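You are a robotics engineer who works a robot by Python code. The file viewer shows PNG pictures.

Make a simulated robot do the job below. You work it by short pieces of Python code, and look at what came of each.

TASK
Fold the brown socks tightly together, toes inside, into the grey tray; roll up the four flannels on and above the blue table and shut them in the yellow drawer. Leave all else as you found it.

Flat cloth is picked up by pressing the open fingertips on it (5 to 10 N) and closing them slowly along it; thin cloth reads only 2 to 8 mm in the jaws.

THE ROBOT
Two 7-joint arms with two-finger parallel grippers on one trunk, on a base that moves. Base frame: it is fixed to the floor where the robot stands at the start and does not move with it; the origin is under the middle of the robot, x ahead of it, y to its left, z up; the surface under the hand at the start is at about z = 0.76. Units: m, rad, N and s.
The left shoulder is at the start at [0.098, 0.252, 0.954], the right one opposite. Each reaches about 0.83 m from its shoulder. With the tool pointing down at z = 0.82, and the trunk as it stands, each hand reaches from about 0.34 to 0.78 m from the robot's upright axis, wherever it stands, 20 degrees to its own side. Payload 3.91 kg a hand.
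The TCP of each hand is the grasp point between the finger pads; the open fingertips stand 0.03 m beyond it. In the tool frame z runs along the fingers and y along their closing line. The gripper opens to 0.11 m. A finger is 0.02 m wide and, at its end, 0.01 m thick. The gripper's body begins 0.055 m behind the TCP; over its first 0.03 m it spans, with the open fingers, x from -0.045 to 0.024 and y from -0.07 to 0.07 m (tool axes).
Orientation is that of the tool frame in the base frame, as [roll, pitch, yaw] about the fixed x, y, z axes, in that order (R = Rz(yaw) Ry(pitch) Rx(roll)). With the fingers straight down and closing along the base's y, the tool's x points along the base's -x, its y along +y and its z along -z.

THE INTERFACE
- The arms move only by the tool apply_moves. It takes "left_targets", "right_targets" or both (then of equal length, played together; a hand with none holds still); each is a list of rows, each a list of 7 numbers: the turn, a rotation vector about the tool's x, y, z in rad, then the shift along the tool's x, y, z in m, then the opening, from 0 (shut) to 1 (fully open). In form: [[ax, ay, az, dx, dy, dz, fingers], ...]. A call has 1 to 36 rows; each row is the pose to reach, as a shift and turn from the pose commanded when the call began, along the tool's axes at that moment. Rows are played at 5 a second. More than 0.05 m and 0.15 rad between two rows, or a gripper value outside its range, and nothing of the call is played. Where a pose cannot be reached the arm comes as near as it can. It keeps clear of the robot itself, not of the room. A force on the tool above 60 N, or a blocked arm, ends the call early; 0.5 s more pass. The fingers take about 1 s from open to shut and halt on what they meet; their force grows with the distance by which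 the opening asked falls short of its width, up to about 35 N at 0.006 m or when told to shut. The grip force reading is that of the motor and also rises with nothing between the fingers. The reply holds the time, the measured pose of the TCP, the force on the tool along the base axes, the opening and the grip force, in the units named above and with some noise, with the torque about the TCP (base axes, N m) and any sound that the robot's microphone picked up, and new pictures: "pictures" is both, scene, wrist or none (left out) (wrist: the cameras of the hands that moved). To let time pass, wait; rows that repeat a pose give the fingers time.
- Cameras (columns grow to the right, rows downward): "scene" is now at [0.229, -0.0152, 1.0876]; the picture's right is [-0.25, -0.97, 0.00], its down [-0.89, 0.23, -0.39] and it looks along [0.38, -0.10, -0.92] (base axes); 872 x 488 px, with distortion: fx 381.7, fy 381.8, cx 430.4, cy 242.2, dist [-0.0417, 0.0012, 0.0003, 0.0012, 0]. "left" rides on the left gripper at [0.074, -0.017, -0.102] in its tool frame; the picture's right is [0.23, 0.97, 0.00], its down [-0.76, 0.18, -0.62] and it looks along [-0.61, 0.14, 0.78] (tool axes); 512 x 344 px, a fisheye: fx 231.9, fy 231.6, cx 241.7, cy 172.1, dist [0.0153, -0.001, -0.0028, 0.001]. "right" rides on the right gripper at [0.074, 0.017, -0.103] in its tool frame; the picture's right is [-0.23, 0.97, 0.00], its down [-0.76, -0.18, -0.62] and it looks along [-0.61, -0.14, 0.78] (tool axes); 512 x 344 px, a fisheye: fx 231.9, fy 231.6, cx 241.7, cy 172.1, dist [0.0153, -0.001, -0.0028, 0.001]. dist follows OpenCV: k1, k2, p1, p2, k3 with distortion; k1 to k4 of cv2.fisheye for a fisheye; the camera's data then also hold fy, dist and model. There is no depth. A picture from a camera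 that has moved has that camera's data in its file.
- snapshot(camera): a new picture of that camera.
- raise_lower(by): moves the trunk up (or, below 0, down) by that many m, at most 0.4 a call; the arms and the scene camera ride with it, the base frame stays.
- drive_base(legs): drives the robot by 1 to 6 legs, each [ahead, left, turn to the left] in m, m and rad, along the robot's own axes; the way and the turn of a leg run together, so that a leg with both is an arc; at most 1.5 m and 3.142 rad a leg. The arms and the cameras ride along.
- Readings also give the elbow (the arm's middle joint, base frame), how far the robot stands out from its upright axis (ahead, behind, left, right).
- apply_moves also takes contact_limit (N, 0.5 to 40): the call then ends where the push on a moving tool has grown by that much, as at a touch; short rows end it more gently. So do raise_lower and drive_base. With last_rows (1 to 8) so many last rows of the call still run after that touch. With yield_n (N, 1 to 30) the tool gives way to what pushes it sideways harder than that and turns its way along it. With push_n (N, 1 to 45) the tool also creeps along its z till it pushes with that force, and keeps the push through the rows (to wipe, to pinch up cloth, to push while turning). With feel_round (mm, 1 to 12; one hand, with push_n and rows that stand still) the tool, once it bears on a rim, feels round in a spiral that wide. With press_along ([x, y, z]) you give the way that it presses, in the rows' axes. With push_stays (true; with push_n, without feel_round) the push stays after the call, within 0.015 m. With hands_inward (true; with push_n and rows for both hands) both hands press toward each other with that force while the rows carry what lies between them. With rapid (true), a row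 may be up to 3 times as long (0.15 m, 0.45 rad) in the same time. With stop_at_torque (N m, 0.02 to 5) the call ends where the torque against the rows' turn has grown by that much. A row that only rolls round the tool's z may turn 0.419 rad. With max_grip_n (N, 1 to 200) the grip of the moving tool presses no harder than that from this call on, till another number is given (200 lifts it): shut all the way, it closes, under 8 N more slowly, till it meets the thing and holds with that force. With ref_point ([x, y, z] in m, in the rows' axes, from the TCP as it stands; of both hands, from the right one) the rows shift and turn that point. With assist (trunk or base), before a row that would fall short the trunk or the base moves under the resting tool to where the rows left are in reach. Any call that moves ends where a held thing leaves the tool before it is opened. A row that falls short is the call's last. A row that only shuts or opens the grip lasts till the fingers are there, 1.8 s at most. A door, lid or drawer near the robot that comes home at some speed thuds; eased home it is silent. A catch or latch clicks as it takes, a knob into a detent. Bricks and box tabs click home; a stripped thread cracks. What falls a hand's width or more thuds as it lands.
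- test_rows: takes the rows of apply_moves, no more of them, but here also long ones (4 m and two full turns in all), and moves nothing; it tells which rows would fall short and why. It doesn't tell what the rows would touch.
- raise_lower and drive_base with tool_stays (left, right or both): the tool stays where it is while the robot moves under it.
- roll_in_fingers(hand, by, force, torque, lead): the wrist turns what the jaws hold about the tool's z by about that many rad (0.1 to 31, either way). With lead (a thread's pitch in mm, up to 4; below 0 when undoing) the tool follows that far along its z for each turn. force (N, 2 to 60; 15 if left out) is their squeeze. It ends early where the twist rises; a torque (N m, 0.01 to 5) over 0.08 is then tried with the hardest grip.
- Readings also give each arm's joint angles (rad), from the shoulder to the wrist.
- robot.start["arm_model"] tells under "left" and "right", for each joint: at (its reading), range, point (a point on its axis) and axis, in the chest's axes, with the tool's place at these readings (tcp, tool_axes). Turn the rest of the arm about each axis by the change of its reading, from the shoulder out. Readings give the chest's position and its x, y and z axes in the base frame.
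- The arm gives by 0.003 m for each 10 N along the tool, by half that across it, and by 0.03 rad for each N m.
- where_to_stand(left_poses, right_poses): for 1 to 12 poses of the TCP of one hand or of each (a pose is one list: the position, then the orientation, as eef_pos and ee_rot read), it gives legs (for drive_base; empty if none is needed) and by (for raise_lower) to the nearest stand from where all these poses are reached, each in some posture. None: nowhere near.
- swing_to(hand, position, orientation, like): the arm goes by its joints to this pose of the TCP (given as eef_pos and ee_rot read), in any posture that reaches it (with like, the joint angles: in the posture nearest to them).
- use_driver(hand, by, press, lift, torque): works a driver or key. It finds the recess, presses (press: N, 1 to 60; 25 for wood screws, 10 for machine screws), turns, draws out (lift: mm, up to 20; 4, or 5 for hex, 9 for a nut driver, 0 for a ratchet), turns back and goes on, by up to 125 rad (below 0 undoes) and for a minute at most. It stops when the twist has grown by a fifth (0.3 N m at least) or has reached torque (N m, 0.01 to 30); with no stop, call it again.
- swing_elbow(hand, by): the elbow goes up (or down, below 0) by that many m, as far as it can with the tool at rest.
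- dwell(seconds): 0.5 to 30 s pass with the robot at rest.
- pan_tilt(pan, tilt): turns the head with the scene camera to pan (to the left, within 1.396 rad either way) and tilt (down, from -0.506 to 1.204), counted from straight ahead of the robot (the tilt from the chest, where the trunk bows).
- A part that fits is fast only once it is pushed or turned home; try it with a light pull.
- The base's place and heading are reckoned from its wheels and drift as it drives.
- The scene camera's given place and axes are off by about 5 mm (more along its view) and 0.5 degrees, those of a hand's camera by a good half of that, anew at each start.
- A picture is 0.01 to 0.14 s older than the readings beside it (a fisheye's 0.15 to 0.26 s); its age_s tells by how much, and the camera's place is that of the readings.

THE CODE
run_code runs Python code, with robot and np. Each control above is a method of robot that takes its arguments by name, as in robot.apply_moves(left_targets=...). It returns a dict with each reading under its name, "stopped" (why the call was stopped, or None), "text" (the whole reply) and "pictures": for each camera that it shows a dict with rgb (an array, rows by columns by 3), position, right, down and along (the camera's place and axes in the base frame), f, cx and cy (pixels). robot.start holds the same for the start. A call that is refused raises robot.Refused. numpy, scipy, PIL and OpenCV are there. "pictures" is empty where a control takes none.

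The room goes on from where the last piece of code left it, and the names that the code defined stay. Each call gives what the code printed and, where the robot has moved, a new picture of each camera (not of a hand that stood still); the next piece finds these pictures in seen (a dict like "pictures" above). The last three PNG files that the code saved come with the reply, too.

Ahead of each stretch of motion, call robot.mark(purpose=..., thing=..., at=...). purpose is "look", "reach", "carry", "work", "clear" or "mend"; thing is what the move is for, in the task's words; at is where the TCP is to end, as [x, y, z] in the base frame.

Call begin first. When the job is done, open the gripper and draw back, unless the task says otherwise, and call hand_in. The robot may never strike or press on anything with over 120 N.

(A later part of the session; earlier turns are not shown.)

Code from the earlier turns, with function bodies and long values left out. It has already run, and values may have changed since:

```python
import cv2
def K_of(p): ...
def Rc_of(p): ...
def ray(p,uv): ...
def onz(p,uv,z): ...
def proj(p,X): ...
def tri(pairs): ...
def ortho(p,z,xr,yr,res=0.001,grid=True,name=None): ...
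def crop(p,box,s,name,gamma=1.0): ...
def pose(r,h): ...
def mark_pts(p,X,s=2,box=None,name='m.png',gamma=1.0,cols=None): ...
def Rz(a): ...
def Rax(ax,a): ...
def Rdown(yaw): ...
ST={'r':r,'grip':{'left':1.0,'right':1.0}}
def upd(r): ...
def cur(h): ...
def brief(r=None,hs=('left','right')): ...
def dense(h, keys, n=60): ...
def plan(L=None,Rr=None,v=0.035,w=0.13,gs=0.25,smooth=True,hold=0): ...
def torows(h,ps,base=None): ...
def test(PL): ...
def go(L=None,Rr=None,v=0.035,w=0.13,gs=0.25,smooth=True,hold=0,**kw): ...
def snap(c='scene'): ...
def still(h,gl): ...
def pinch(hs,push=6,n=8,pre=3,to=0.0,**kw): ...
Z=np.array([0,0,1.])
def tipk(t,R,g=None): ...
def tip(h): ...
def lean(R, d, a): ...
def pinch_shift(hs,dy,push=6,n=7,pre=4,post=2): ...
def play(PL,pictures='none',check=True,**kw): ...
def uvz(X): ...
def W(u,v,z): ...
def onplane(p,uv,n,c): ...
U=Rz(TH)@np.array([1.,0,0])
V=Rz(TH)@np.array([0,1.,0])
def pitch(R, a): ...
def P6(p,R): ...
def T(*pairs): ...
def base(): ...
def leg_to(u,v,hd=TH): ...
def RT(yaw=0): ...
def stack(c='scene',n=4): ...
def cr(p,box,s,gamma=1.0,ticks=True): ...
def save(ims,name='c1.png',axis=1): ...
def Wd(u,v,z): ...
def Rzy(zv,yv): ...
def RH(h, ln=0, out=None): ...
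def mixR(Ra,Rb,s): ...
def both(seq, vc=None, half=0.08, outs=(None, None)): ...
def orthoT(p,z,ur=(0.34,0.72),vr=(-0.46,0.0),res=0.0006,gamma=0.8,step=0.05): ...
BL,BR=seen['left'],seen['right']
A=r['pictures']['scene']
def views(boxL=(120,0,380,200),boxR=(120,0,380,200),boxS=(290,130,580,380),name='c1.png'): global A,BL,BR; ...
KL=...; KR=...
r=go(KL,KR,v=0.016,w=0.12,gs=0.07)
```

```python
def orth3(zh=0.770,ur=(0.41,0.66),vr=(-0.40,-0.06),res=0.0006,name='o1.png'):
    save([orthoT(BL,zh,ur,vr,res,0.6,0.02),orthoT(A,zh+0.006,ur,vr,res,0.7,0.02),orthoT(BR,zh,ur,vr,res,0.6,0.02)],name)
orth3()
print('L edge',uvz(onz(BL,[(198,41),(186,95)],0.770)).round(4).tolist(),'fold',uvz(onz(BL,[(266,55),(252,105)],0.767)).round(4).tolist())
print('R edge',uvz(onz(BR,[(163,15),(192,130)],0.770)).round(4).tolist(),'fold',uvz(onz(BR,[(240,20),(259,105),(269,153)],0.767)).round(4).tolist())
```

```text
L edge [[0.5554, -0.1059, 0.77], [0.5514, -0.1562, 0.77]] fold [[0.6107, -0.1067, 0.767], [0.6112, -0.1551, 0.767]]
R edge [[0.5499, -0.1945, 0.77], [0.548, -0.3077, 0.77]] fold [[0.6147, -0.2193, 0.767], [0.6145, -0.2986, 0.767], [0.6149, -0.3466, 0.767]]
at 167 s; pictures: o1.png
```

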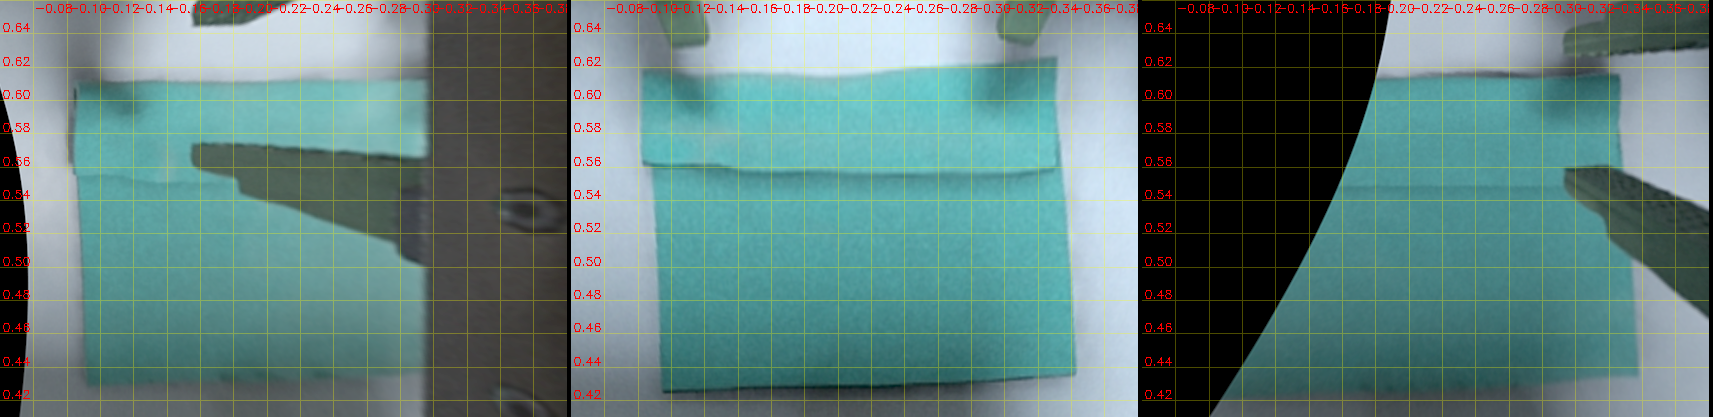

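```python
VC=-0.227
KL,KR=both([(0.583,0.80,2,0.72),(0.581,0.774,2,0.72)],half=0.068)
robot.mark(purpose="reach", thing="teal flannel", at=list(KR[-1][0]))
r=go(KL,KR,v=0.014,gs=0.12)
def settle(hs=('left','right'),push=3,n=4):
    return upd(robot.apply_moves(**{h+'_targets':still(h,[ST['grip'][h]]*n) for h in hs},push_n=push))
r=settle();brief();print(uvz(tip('left')),uvz(tip('right')))
views()
```

```text
t 169.6 stopped None
  left [0.6018, 0.0195, 0.7951] [-3.103, 0.11, 1.875] F [-0.4, -0.2, 0.1] gap 0.0787 gF 0.2 q [1.936, 0.367, -1.424, 1.447, 1.447, -1.534, -0.506]
  right [0.6447, -0.1165, 0.7932] [-3.109, -0.226, 1.855] F [-0.1, -0.4, -0.1] gap 0.079 gF 0.1 q [1.869, 0.422, -1.342, 1.484, -1.695, 1.478, -0.543]
  >> left joints allow a turn about the tool's z of: [2.443, -3.491]
  >> right joints allow a turn about the tool's z of: [3.491, -2.443]
[ 0.5802 -0.1602  0.7693] [ 0.5817 -0.2941  0.7679]
at 170 s; pictures: scene, right, left, c1.png
```

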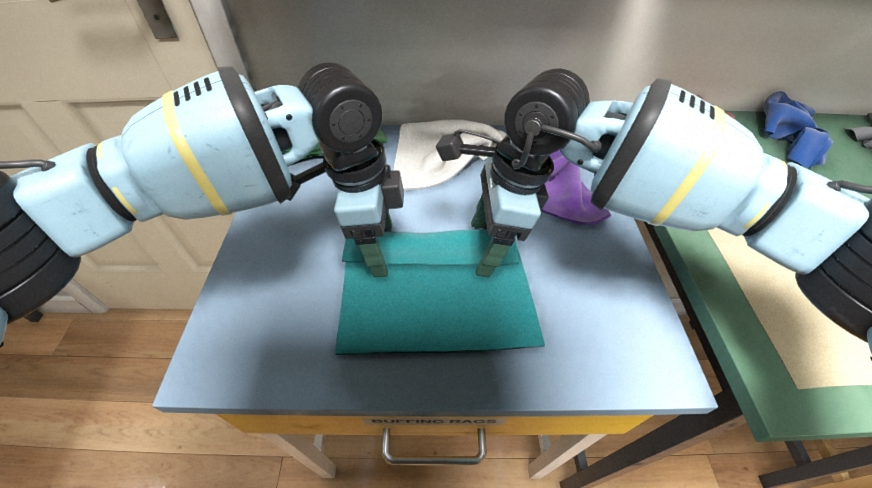

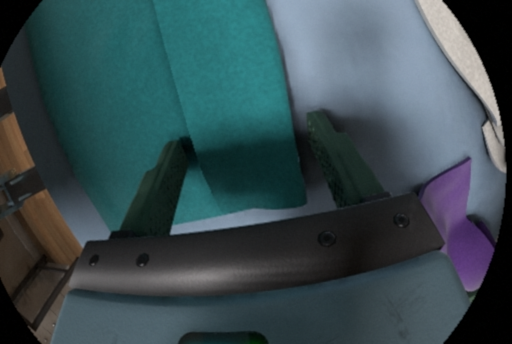

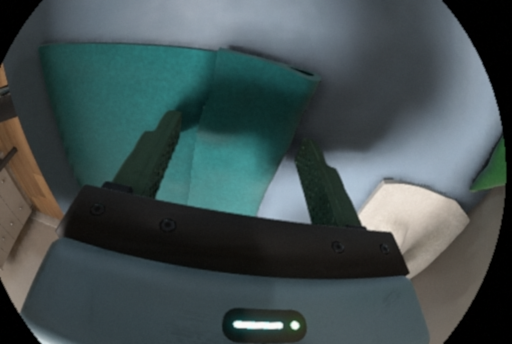

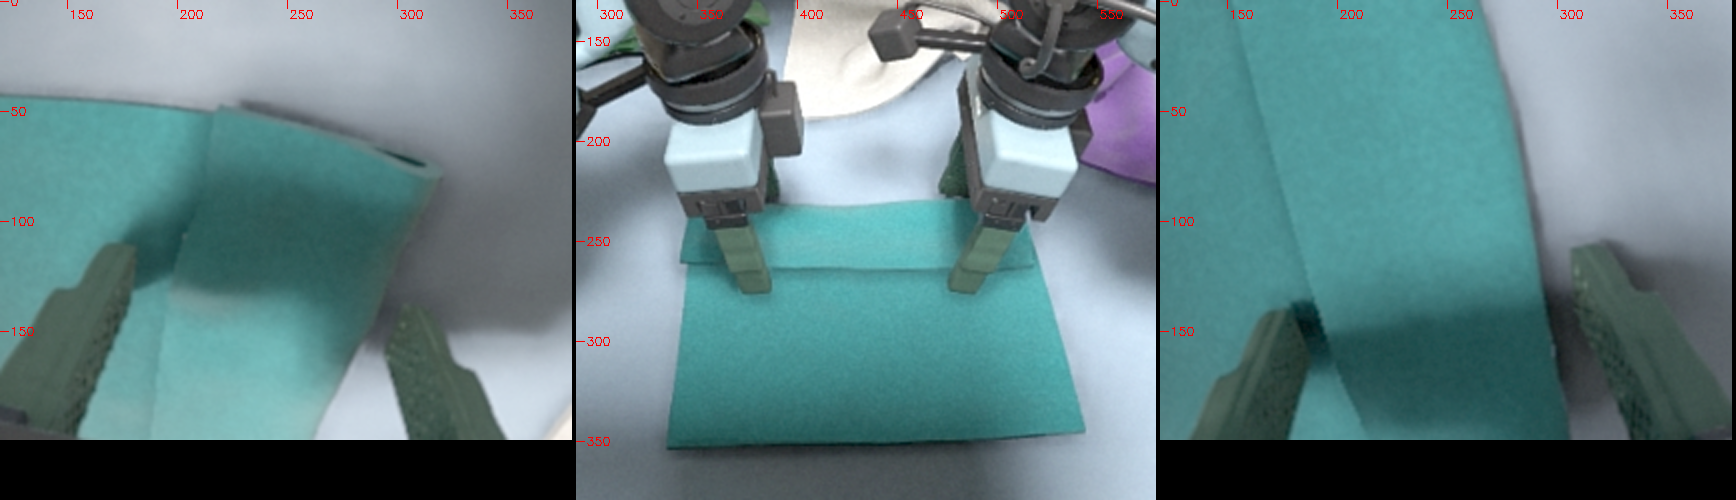

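```python
r=settle(n=5);brief();print(uvz(tip('left')),uvz(tip('right')))
```

```text
t 170.8 stopped None
  left [0.6017, 0.0192, 0.7908] [-3.103, 0.11, 1.875] F [-0.3, 0.5, 3.6] gap 0.0787 gF 0.1 q [1.929, 0.365, -1.428, 1.442, 1.442, -1.527, -0.508]
  right [0.6446, -0.1165, 0.7914] [-3.105, -0.225, 1.855] F [0.1, -0.2, 2.8] gap 0.079 gF 0.1 q [1.866, 0.422, -1.342, 1.478, -1.695, 1.477, -0.546]
  >> left joints allow a turn about the tool's z of: [2.443, -3.491]
  >> right joints allow a turn about the tool's z of: [3.491, -2.443]
[ 0.58   -0.1604  0.765 ] [ 0.5815 -0.2941  0.7661]
at 171 s; pictures: scene, left
```

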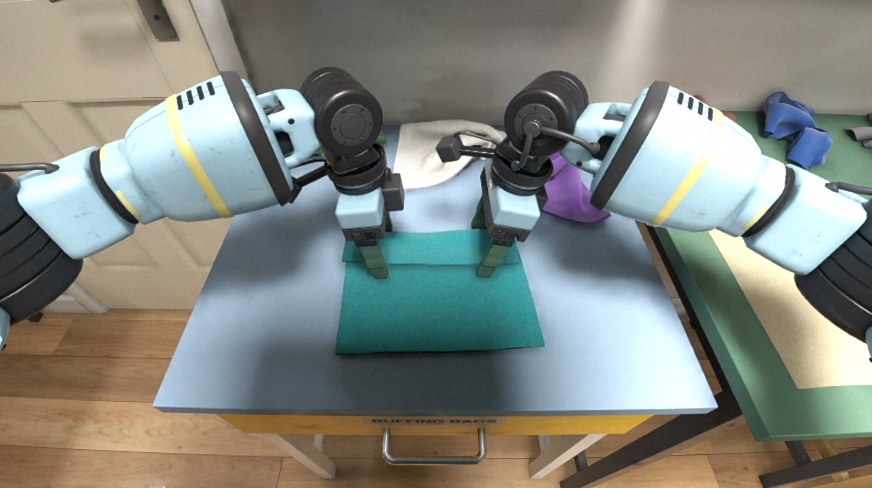

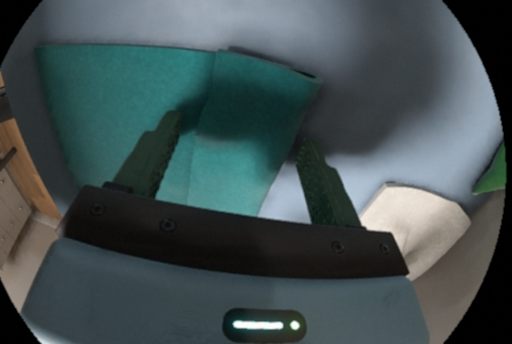

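```python
print(uvz(np.array(ST['r']['left_torque'])),uvz(np.array(ST['r']['right_torque'])))
def rel(seq,hs=('left','right')):
    # rows: (du,dz,dlean,grip[,dspread]) from the present pose of each fingertip
    out={}
    for h in hs:
        t=tip(h);R=cur(h)[1];sg=1 if h=='left' else -1
        out[h]=[tipk(t+U*s[0]+Z*s[1]+V*sg*(s[4] if len(s)>4 else 0),Rax(V,s[2])@R,s[3]) for s in seq]
    return out.get('left'),out.get('right')
robot.mark(purpose="work", thing="teal flannel", at=list(cur('right')[0]+U*0.03))
KL,KR=rel([(0,0.002,0,0.72),(0.031,0.0032,0,0.13)])
r=go(KL,KR,v=0.006,gs=0.07,smooth=False,hold=1);brief()
views()
```

```text
[ 0.0383 -0.0117  0.01  ] [0.0013 0.0728 0.01  ]
t 173.2 stopped None
  left [0.6314, 0.0277, 0.7926] [-3.105, 0.108, 1.875] F [-0.3, -0.7, 1.0] gap 0.014 gF 4.0 q [1.943, 0.304, -1.415, 1.279, 1.443, -1.531, -0.611]
  right [0.6733, -0.1068, 0.7935] [-3.11, -0.227, 1.857] F [-0.9, -0.3, 1.4] gap 0.0154 gF 8.5 q [1.888, 0.361, -1.337, 1.323, -1.684, 1.478, -0.642]
  >> left joints allow a turn about the tool's z of: [2.269, -3.665]
  >> right joints allow a turn about the tool's z of: [3.665, -2.269]
at 173 s; pictures: scene, right, left, c1.png
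```

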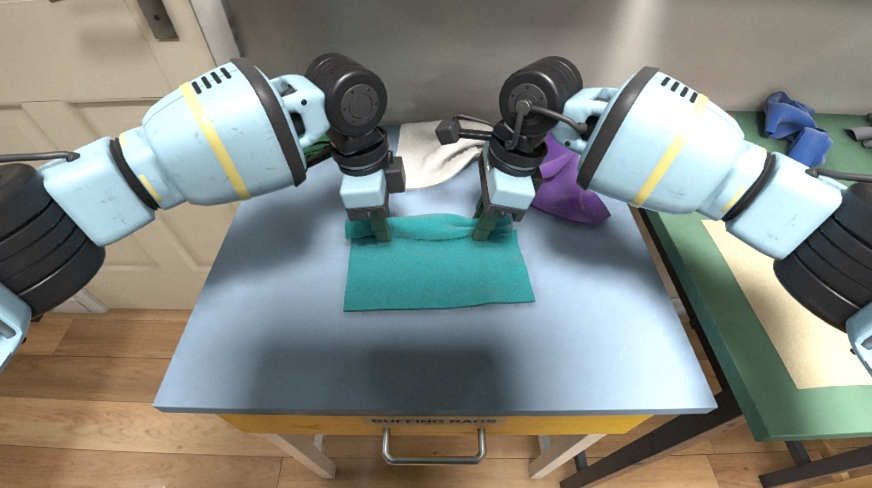

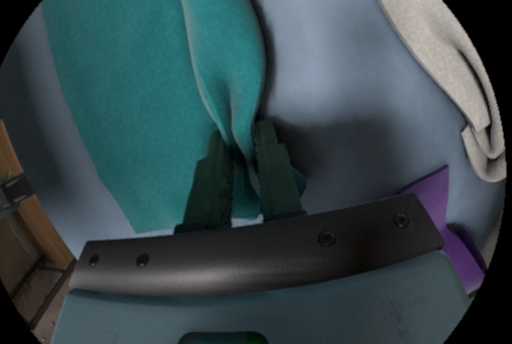

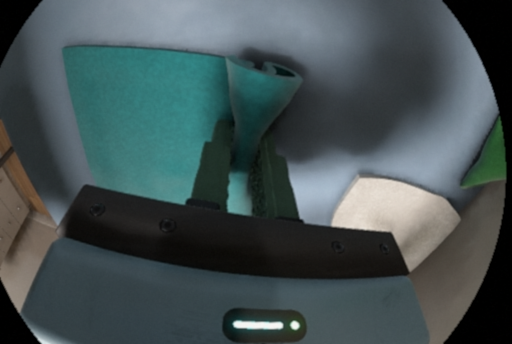

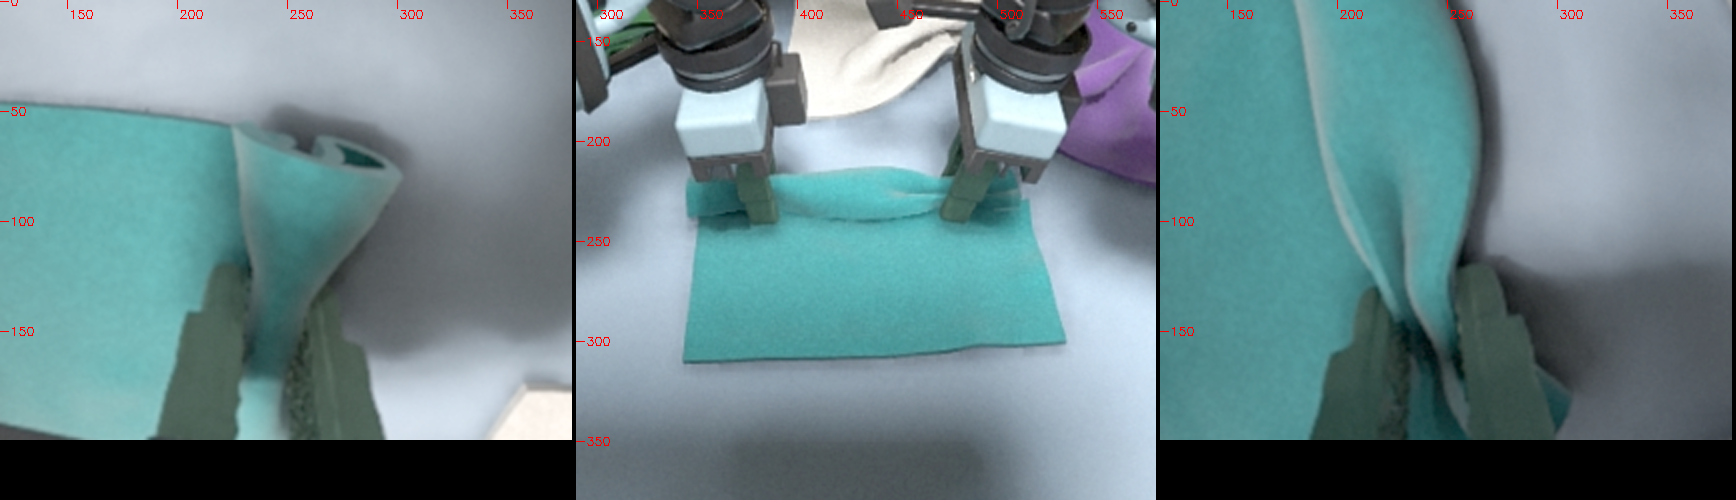

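```python
KL,KR=both([(0.610,0.776,-8,0.10),(0.602,0.784,-28,0.10),(0.590,0.782,-47,0.10)],half=0.068)
robot.mark(purpose="work", thing="teal flannel", at=list(KR[-1][0]))
r=go(KL,KR,v=0.012,w=0.1);brief()
views()
```

```text
t 175.6 stopped None
  left [0.5919, 0.0178, 0.7995] [2.319, 0.073, 1.789] F [0.5, -0.9, 0.1] gap 0.0123 gF 7.1 q [1.878, 0.532, -1.632, 2.03, 0.445, -1.374, 0.016]
  right [0.6348, -0.1203, 0.799] [2.313, -0.155, 2.034] F [-1.5, 1.6, -0.1] gap 0.0118 gF 6.4 q [1.751, 0.606, -1.491, 2.053, -2.717, 1.255, -0.113]
  >> left joints allow a turn about the tool's z of: [3.84, -4.363]
  >> right joints allow a turn about the tool's z of: [3.491, -3.84]
at 176 s; pictures: scene, right, left, c1.png
```

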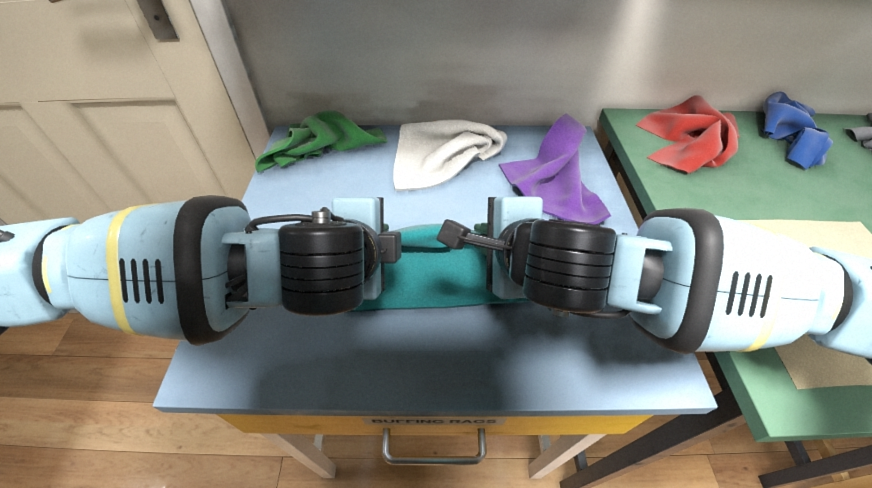

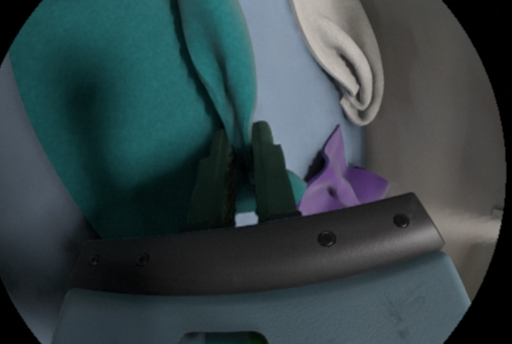

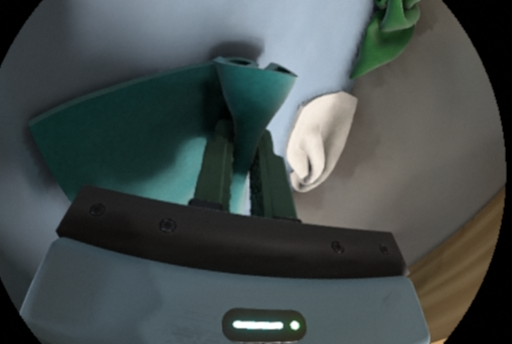

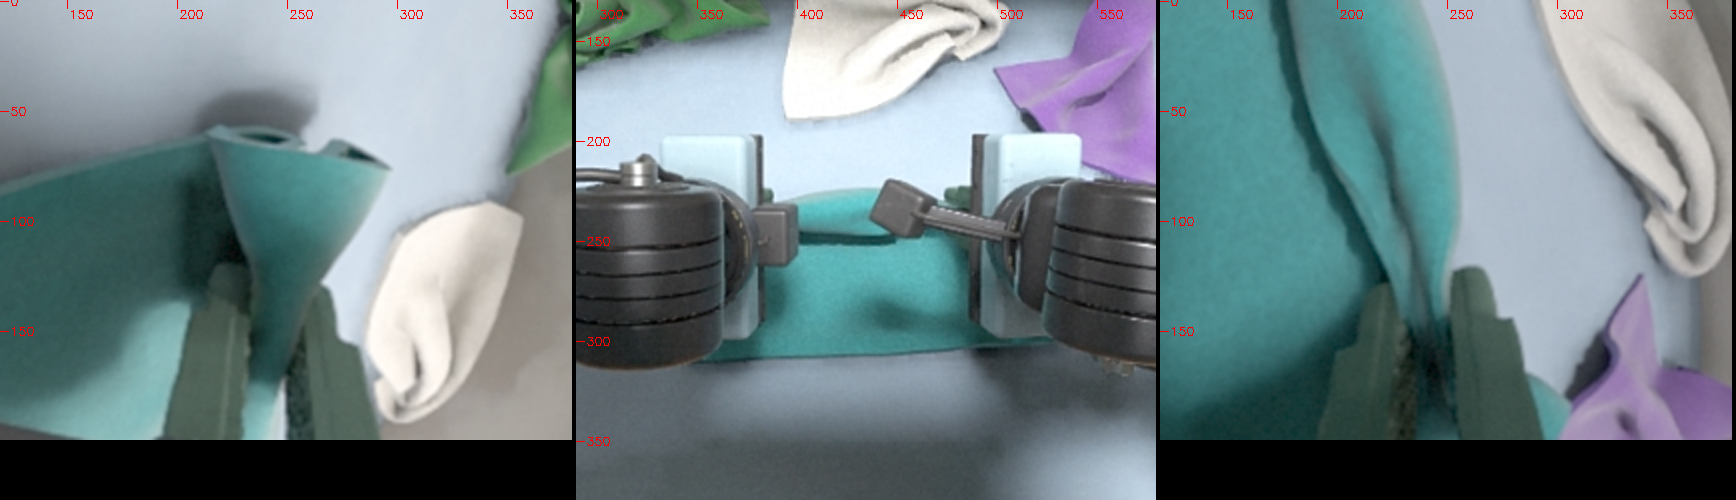

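```python
KL,KR=both([(0.594,0.786,-44,0.3),(0.575,0.812,-36,0.35),(0.52,0.822,-12,0.3,0.08),(0.497,0.805,0,0.3,0.08)],half=0.068)
robot.mark(purpose="mend", thing="teal flannel", at=list(KR[-1][0]))
r=go(KL,KR,v=0.016,w=0.12,gs=0.07);brief()
views();orth3(0.766,(0.44,0.68))
```

```text
t 178.5 stopped None
  left [0.5178, 0.0075, 0.8307] [3.14, 0.105, 1.866] F [-0.1, -0.1, -0.3] gap 0.0339 gF 0.1 q [1.955, 0.522, -1.401, 1.878, 1.45, -1.587, -0.239]
  right [0.5667, -0.154, 0.8296] [3.14, -0.225, 1.871] F [-0.5, 0.1, -0.1] gap 0.0347 gF 0.0 q [1.871, 0.585, -1.312, 1.913, -1.698, 1.524, -0.288]
  >> left joints allow a turn about the tool's z of: [2.618, -3.316]
  >> right joints allow a turn about the tool's z of: [3.316, -2.618]
at 178 s; pictures: scene, right, left, c1.png, o1.png
```

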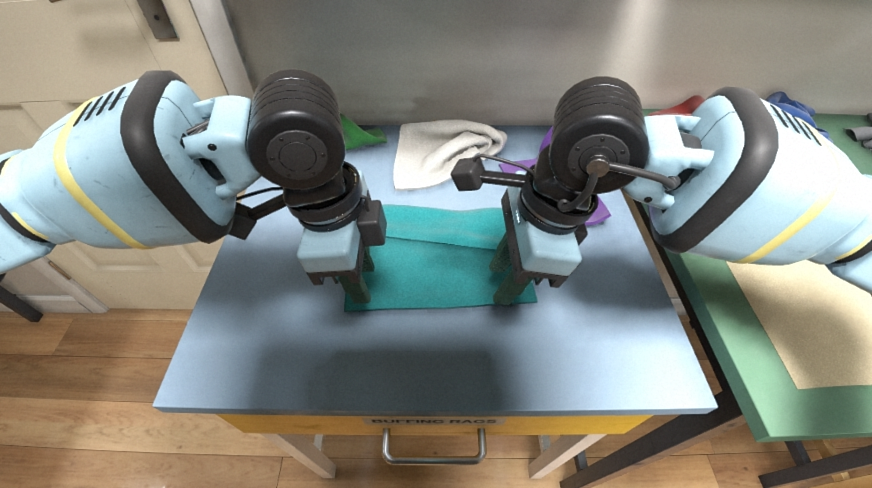

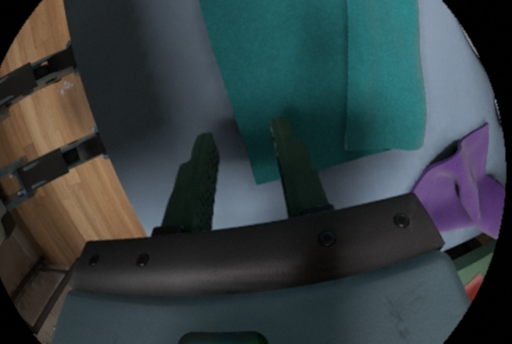

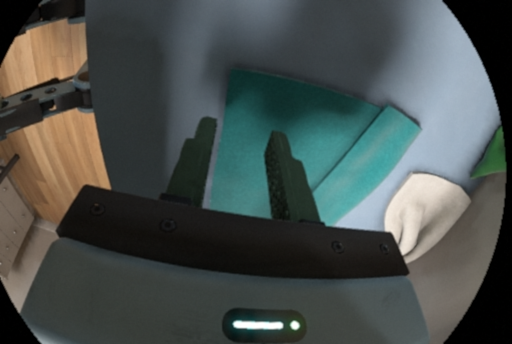

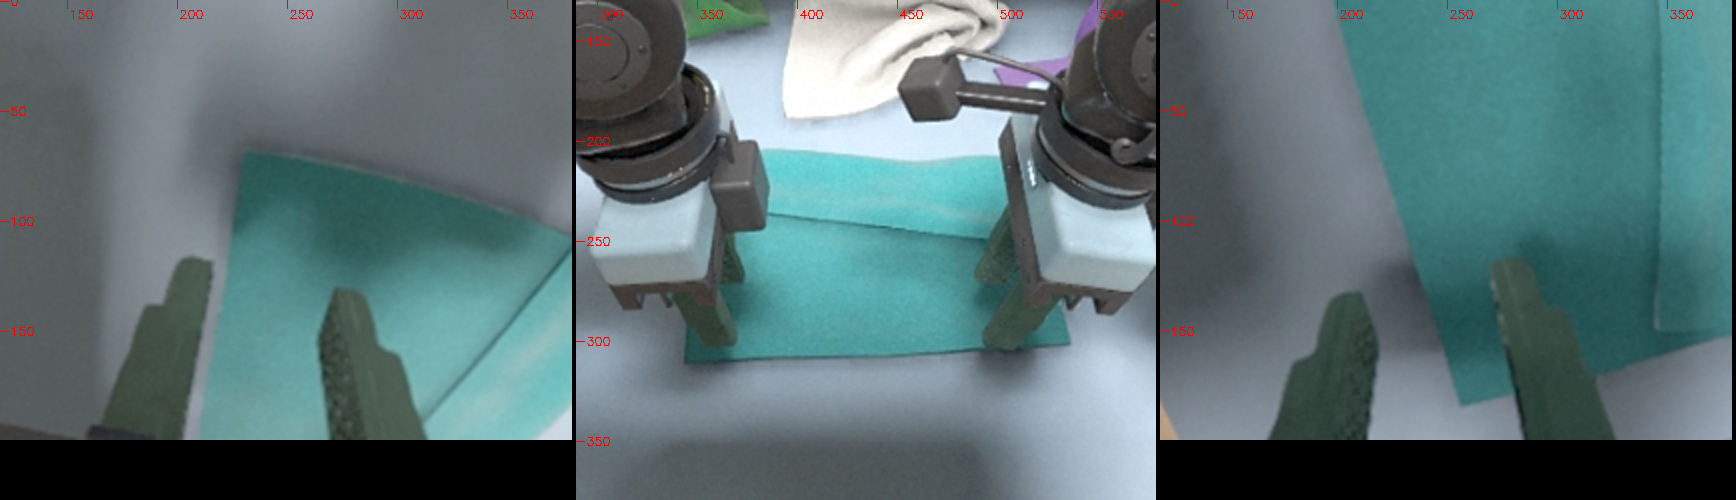

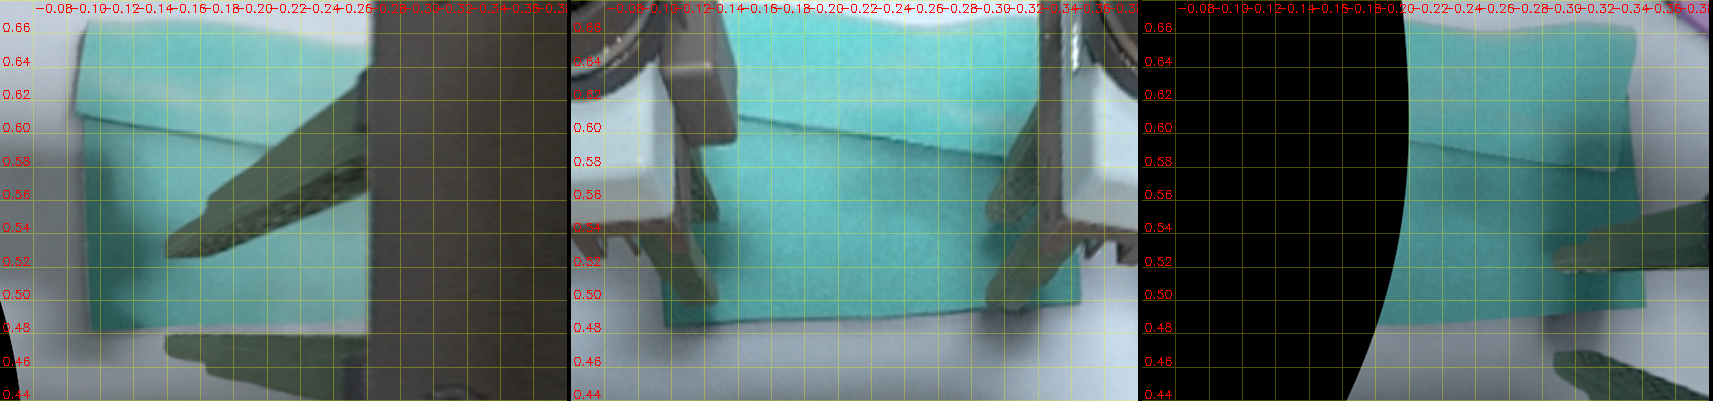

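```python
def two(lft,rgt,outs=(None,None)):
    # rows: (u,v,z,lean,grip)
    return ([tipk(W(*s[:3]),RH('left',s[3],outs[0]),s[4]) for s in lft],[tipk(W(*s[:3]),RH('right',s[3],outs[1]),s[4]) for s in rgt])
KL,KR=two([(0.492,-0.157,0.785,-4,0.29),(0.492,-0.157,0.7665,-4,0.29)],[(0.500,-0.317,0.785,-4,0.29),(0.500,-0.317,0.7675,-4,0.29)])
robot.mark(purpose="reach", thing="near edge of the teal flannel", at=list(KR[-1][0]))
r=go(KL,KR,v=0.012)
r=pinch_shift(['left','right'],0.012,push=5,pre=4,n=6,post=3);brief();print(uvz(tip('left')),uvz(tip('right')))
views(boxS=(290,170,580,380))
```

```text
t 182.7 stopped None
  left [0.5247, -0.0017, 0.7914] [3.07, 0.105, 1.864] F [-0.5, -0.8, 3.6] gap 0.005 gF 8.4 q [1.892, 0.499, -1.45, 1.878, 1.304, -1.515, -0.215]
  right [0.582, -0.1585, 0.7919] [3.067, -0.23, 1.883] F [-2.3, 1.0, 5.6] gap 0.0042 gF 34.6 q [1.806, 0.613, -1.349, 1.906, -1.826, 1.436, -0.332]
  >> left joints allow a turn about the tool's z of: [2.793, -3.491]
  >> right joints allow a turn about the tool's z of: [3.491, -2.618]
[ 0.5031 -0.1578  0.7656] [ 0.5121 -0.3158  0.7667]
at 183 s; pictures: scene, right, left, c1.png
```

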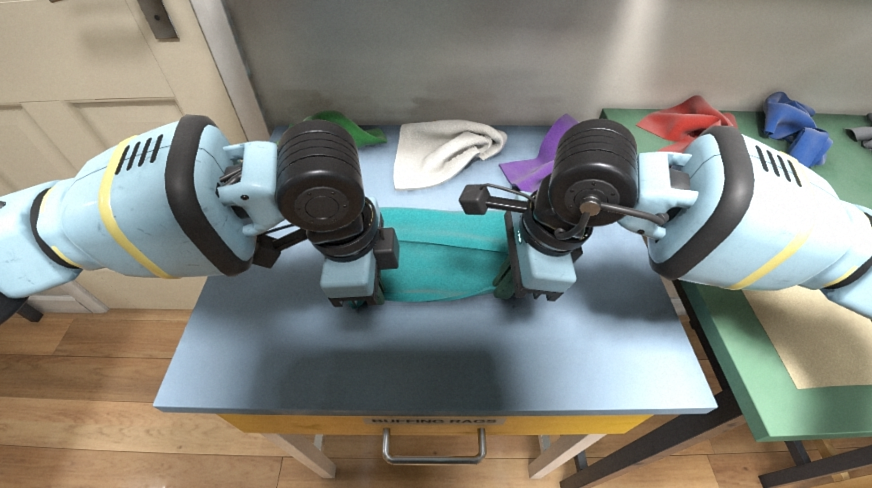

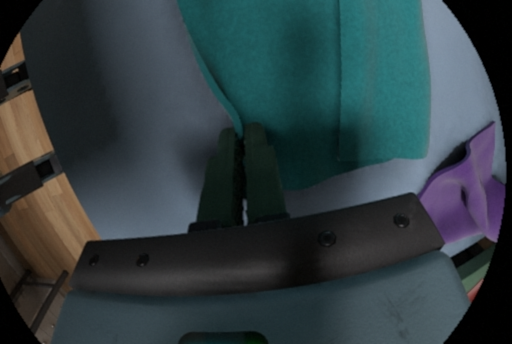

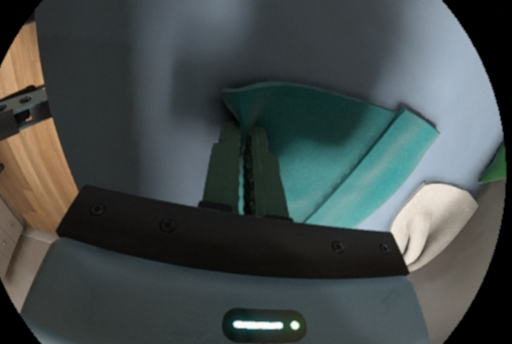

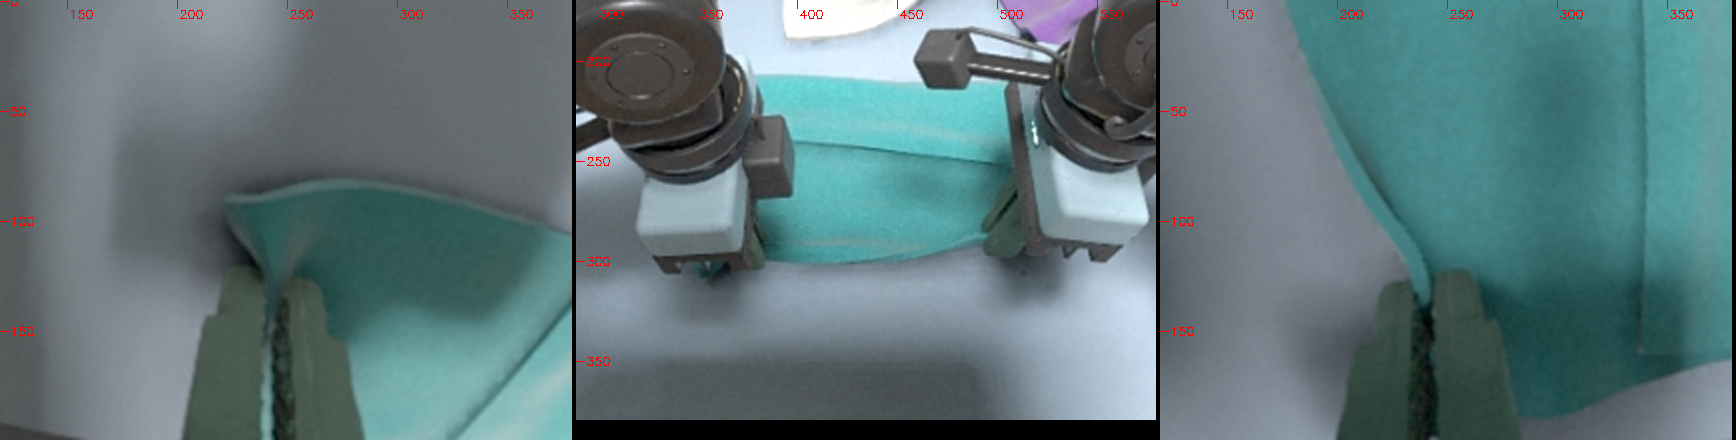

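```python
VC=-0.233
KL,KR=both([(0.50,0.80,-4,0,0.0795),(0.485,0.92,-6,0,0.081),(0.44,1.03,-8,0,0.081)])
robot.mark(purpose="work", thing="teal flannel", at=list(W(0.6,VC-0.08,0.81)))
r=go(KL,KR,v=0.022);brief()
```

```text
t 186.0 stopped None
  left [0.4625, -0.0156, 1.0529] [3.0, 0.102, 1.852] F [0.1, -1.1, -0.4] gap 0.005 gF 8.3 q [2.436, 0.499, -1.251, 1.981, 1.854, -1.766, -0.026]
  right [0.5115, -0.177, 1.0521] [3.004, -0.223, 1.897] F [-0.7, 1.2, -0.7] gap 0.0039 gF 35.4 q [2.313, 0.578, -1.112, 2.039, -1.314, 1.754, -0.049]
  >> left joints allow a turn about the tool's z of: [2.967, -3.142]
  >> right joints allow a turn about the tool's z of: [3.142, -2.967]
at 186 s; pictures: scene, right, left
```

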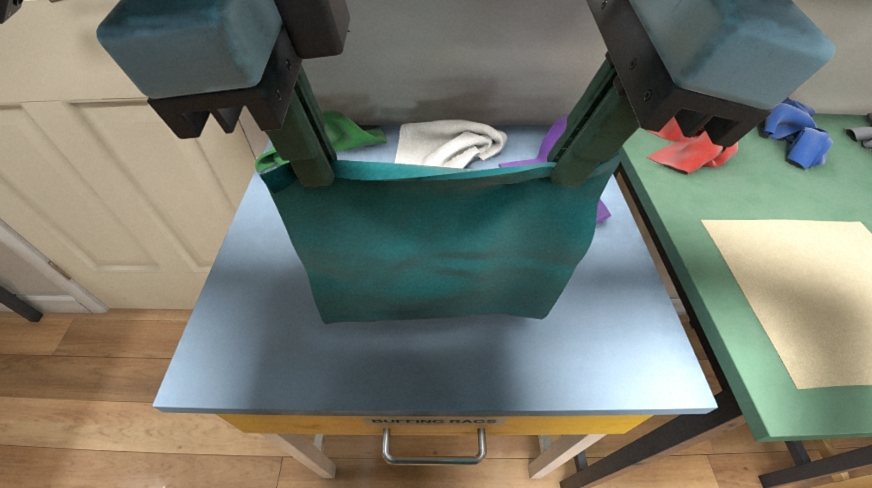

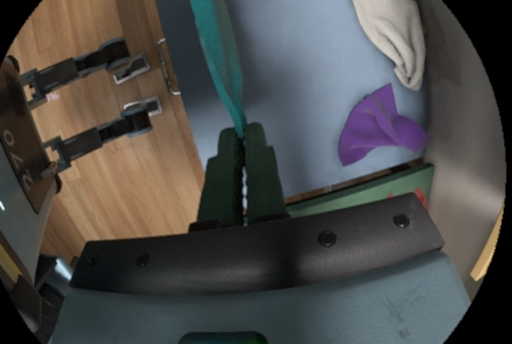

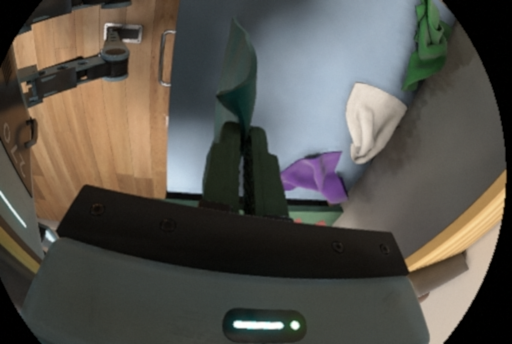

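```python
KL,KR=both([(0.415,1.005,-8,0),(0.43,0.968,-8,0),(0.495,0.91,-10,0),(0.565,0.855,-14,0),(0.612,0.815,-22,0),(0.622,0.796,-32,0),(0.614,0.785,-42,0),(0.604,0.778,-46,0)],half=0.0805)
robot.mark(purpose="work", thing="teal flannel", at=list(KR[-1][0]))
r=go(KL,KR,v=0.018,w=0.07);brief()
views()
```

```text
t 191.5 stopped None
  left [0.6032, 0.0282, 0.7956] [2.339, 0.073, 1.785] F [1.1, -3.0, 0.0] gap 0.005 gF 7.3 q [1.963, 0.536, -1.716, 1.984, 0.506, -1.288, 0.044]
  right [0.6538, -0.1342, 0.7963] [2.325, -0.154, 2.033] F [-2.4, 3.5, -0.6] gap 0.0034 gF 35.2 q [1.777, 0.651, -1.506, 2.021, -2.676, 1.185, -0.141]
  >> left joints allow a turn about the tool's z of: [3.84, -4.363]
  >> right joints allow a turn about the tool's z of: [3.665, -3.84]
at 191 s; pictures: scene, right, left, c1.png
```

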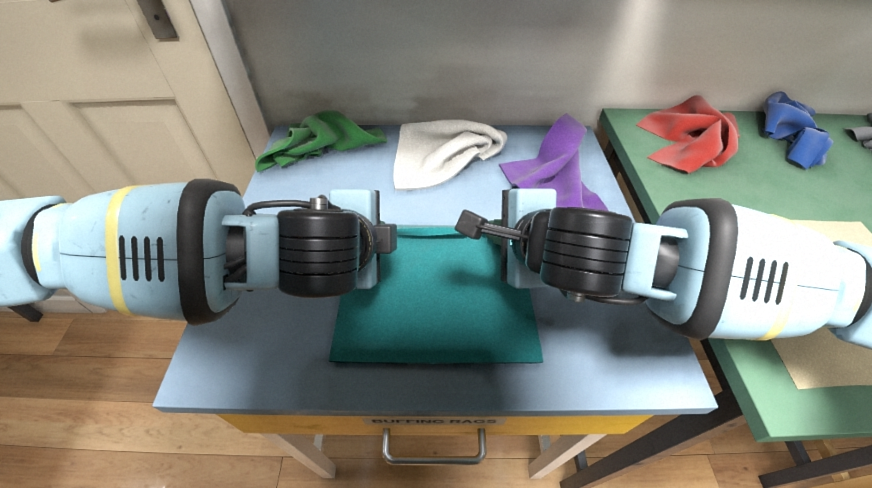

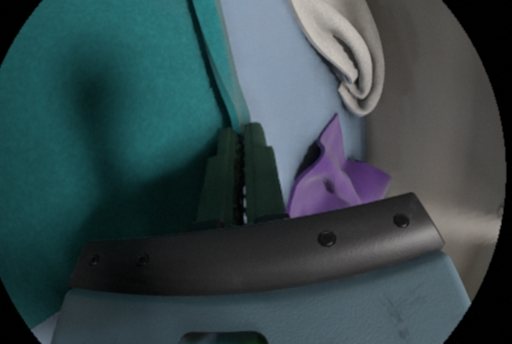

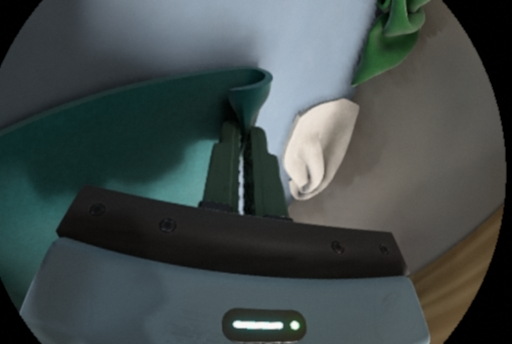

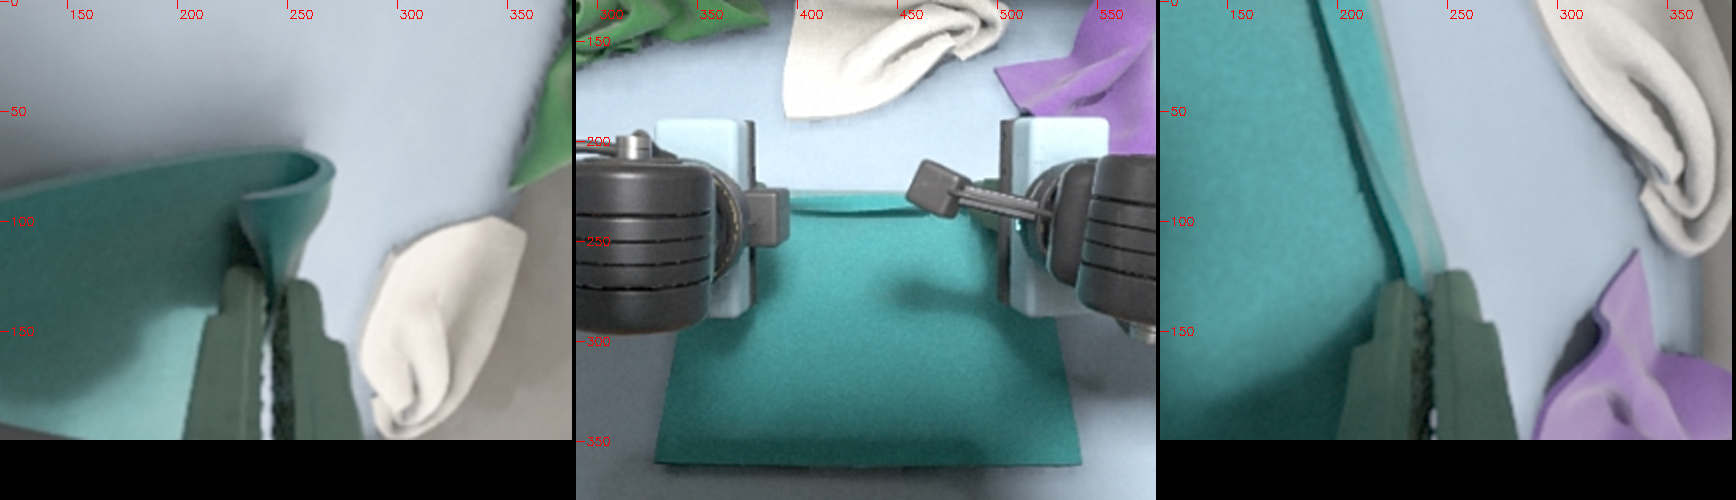

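```python
KL,KR=both([(0.598,0.776,-46,0,0.079),(0.597,0.780,-46,0.13,0.079),(0.578,0.795,-45,0.17,0.079),(0.585,0.825,-22,0.25,0.076),(0.625,0.81,12,0.3,0.072)])
robot.mark(purpose="clear", thing="teal flannel", at=list(KR[-1][0]))
r=go(KL,KR,v=0.016,w=0.12,gs=0.07);brief()
views(boxS=(290,170,580,380));orth3(0.770,(0.40,0.68))
```

```text
t 195.0 stopped None
  left [0.6486, 0.0331, 0.8351] [-2.93, 0.101, 1.894] F [-0.2, -0.3, 0.1] gap 0.0319 gF 0.1 q [2.058, 0.182, -1.452, 0.967, 1.658, -1.676, -0.764]
  right [0.6943, -0.1132, 0.835] [-2.934, -0.222, 1.824] F [-0.4, 0.3, -0.2] gap 0.033 gF 0.1 q [1.988, 0.274, -1.328, 1.051, -1.504, 1.648, -0.778]
  >> left joints allow a turn about the tool's z of: [2.094, -3.84]
  >> right joints allow a turn about the tool's z of: [3.84, -2.094]
at 195 s; pictures: scene, right, left, c1.png, o1.png
```

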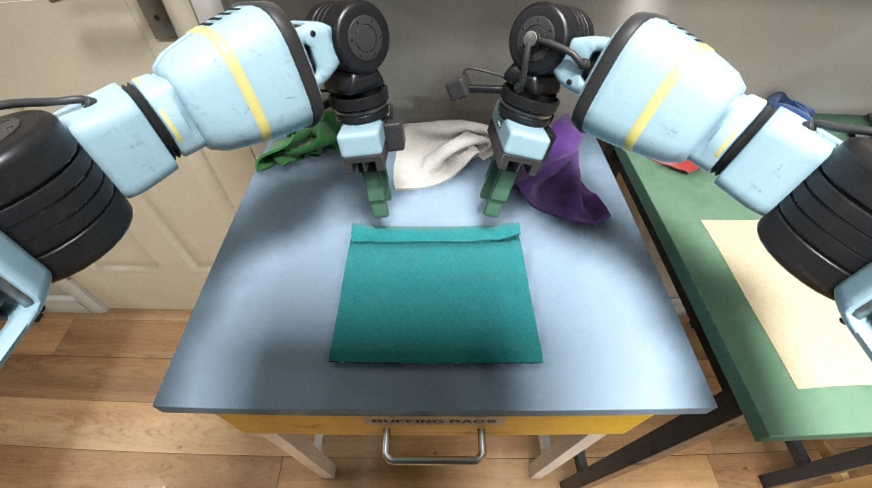

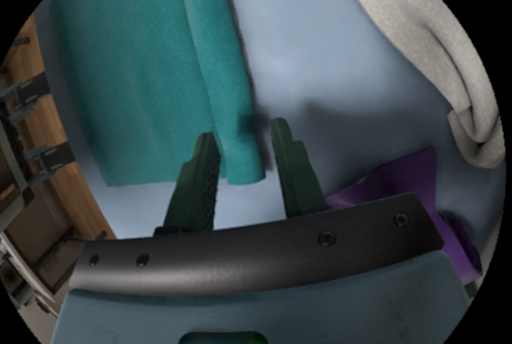

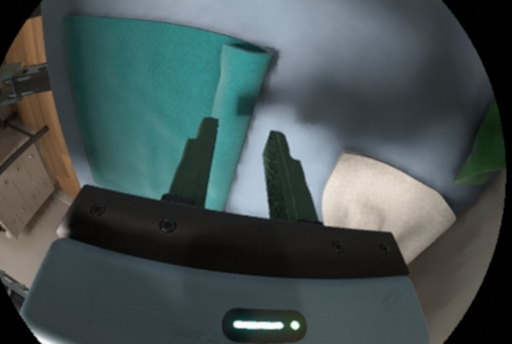

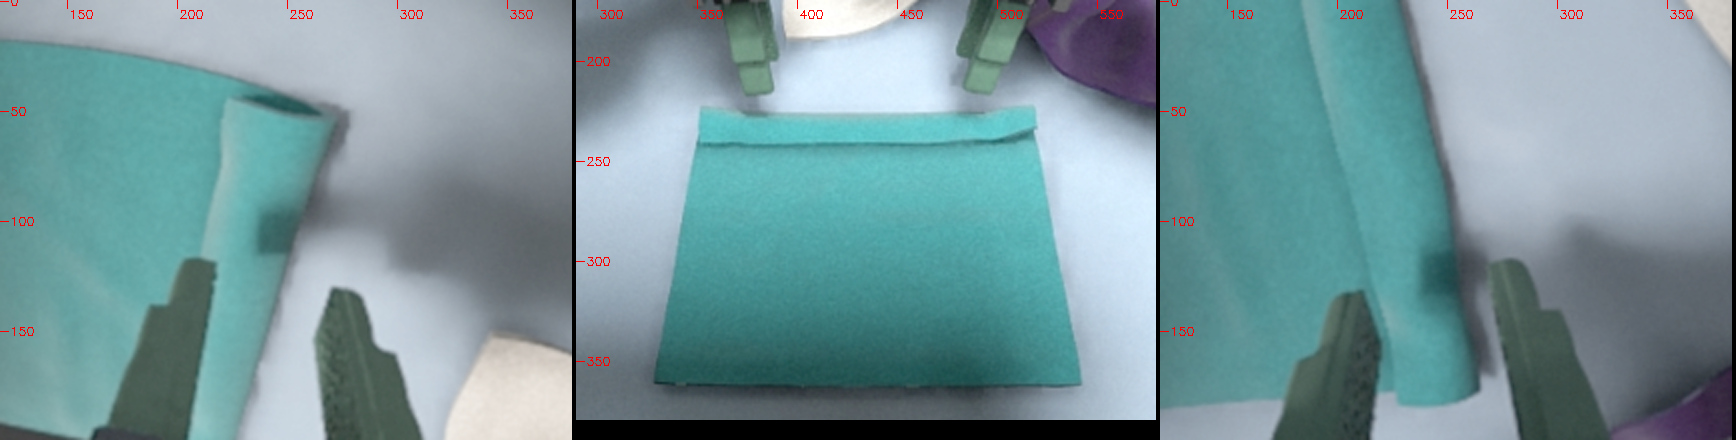

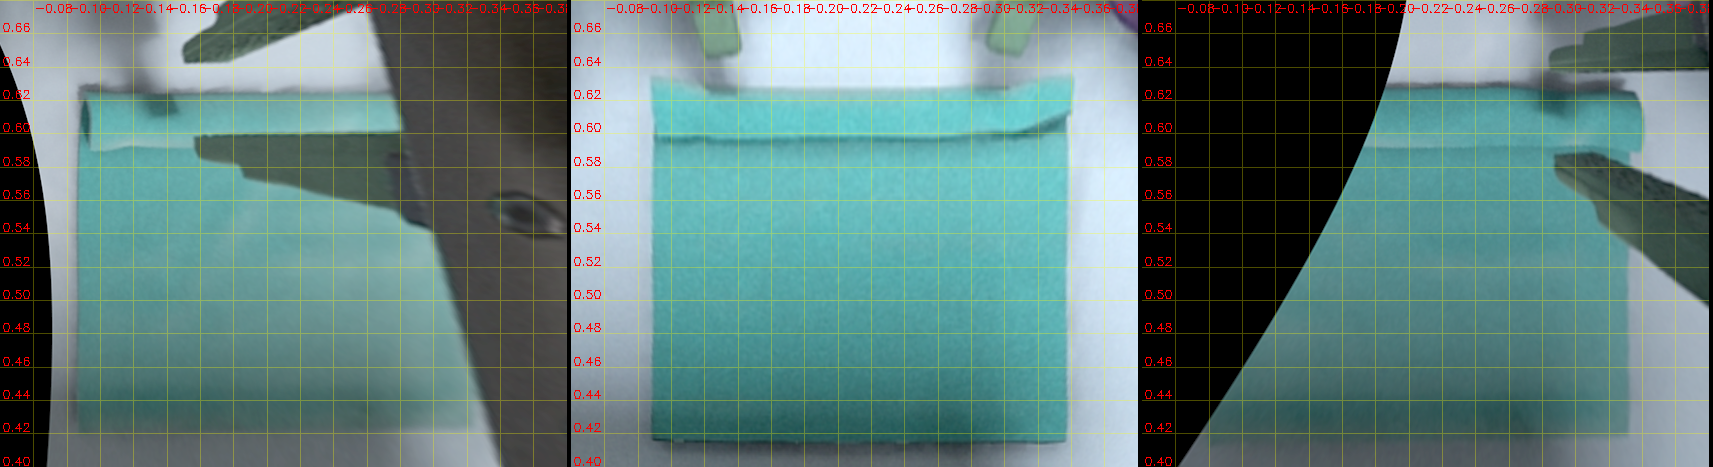

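```python
VC=-0.231
KL,KR=both([(0.619,0.79,12,0.26),(0.617,0.7695,12,0.26)],half=0.068)
robot.mark(purpose="reach", thing="teal flannel roll", at=list(KR[-1][0]))
r=go(KL,KR,v=0.012)
r=pinch_shift(['left','right'],-0.009,push=4,pre=4,n=5,post=3);brief();print(uvz(tip('left')),uvz(tip('right')))
views(boxS=(290,170,580,380))
```

```text
t 199.0 stopped None
  left [0.6334, 0.0253, 0.7944] [-2.932, 0.103, 1.893] F [0.9, -0.1, 3.8] gap 0.0067 gF 14.9 q [2.005, 0.22, -1.497, 1.066, 1.649, -1.593, -0.714]
  right [0.6742, -0.1117, 0.7941] [-2.925, -0.22, 1.812] F [0.1, -0.6, 3.6] gap 0.0042 gF 35.0 q [1.918, 0.298, -1.351, 1.133, -1.532, 1.587, -0.726]
  >> left joints allow a turn about the tool's z of: [2.269, -3.665]
  >> right joints allow a turn about the tool's z of: [3.665, -2.269]
[ 0.6078 -0.1637  0.7691] [ 0.6068 -0.2981  0.7693]
at 199 s; pictures: scene, right, left, c1.png
```

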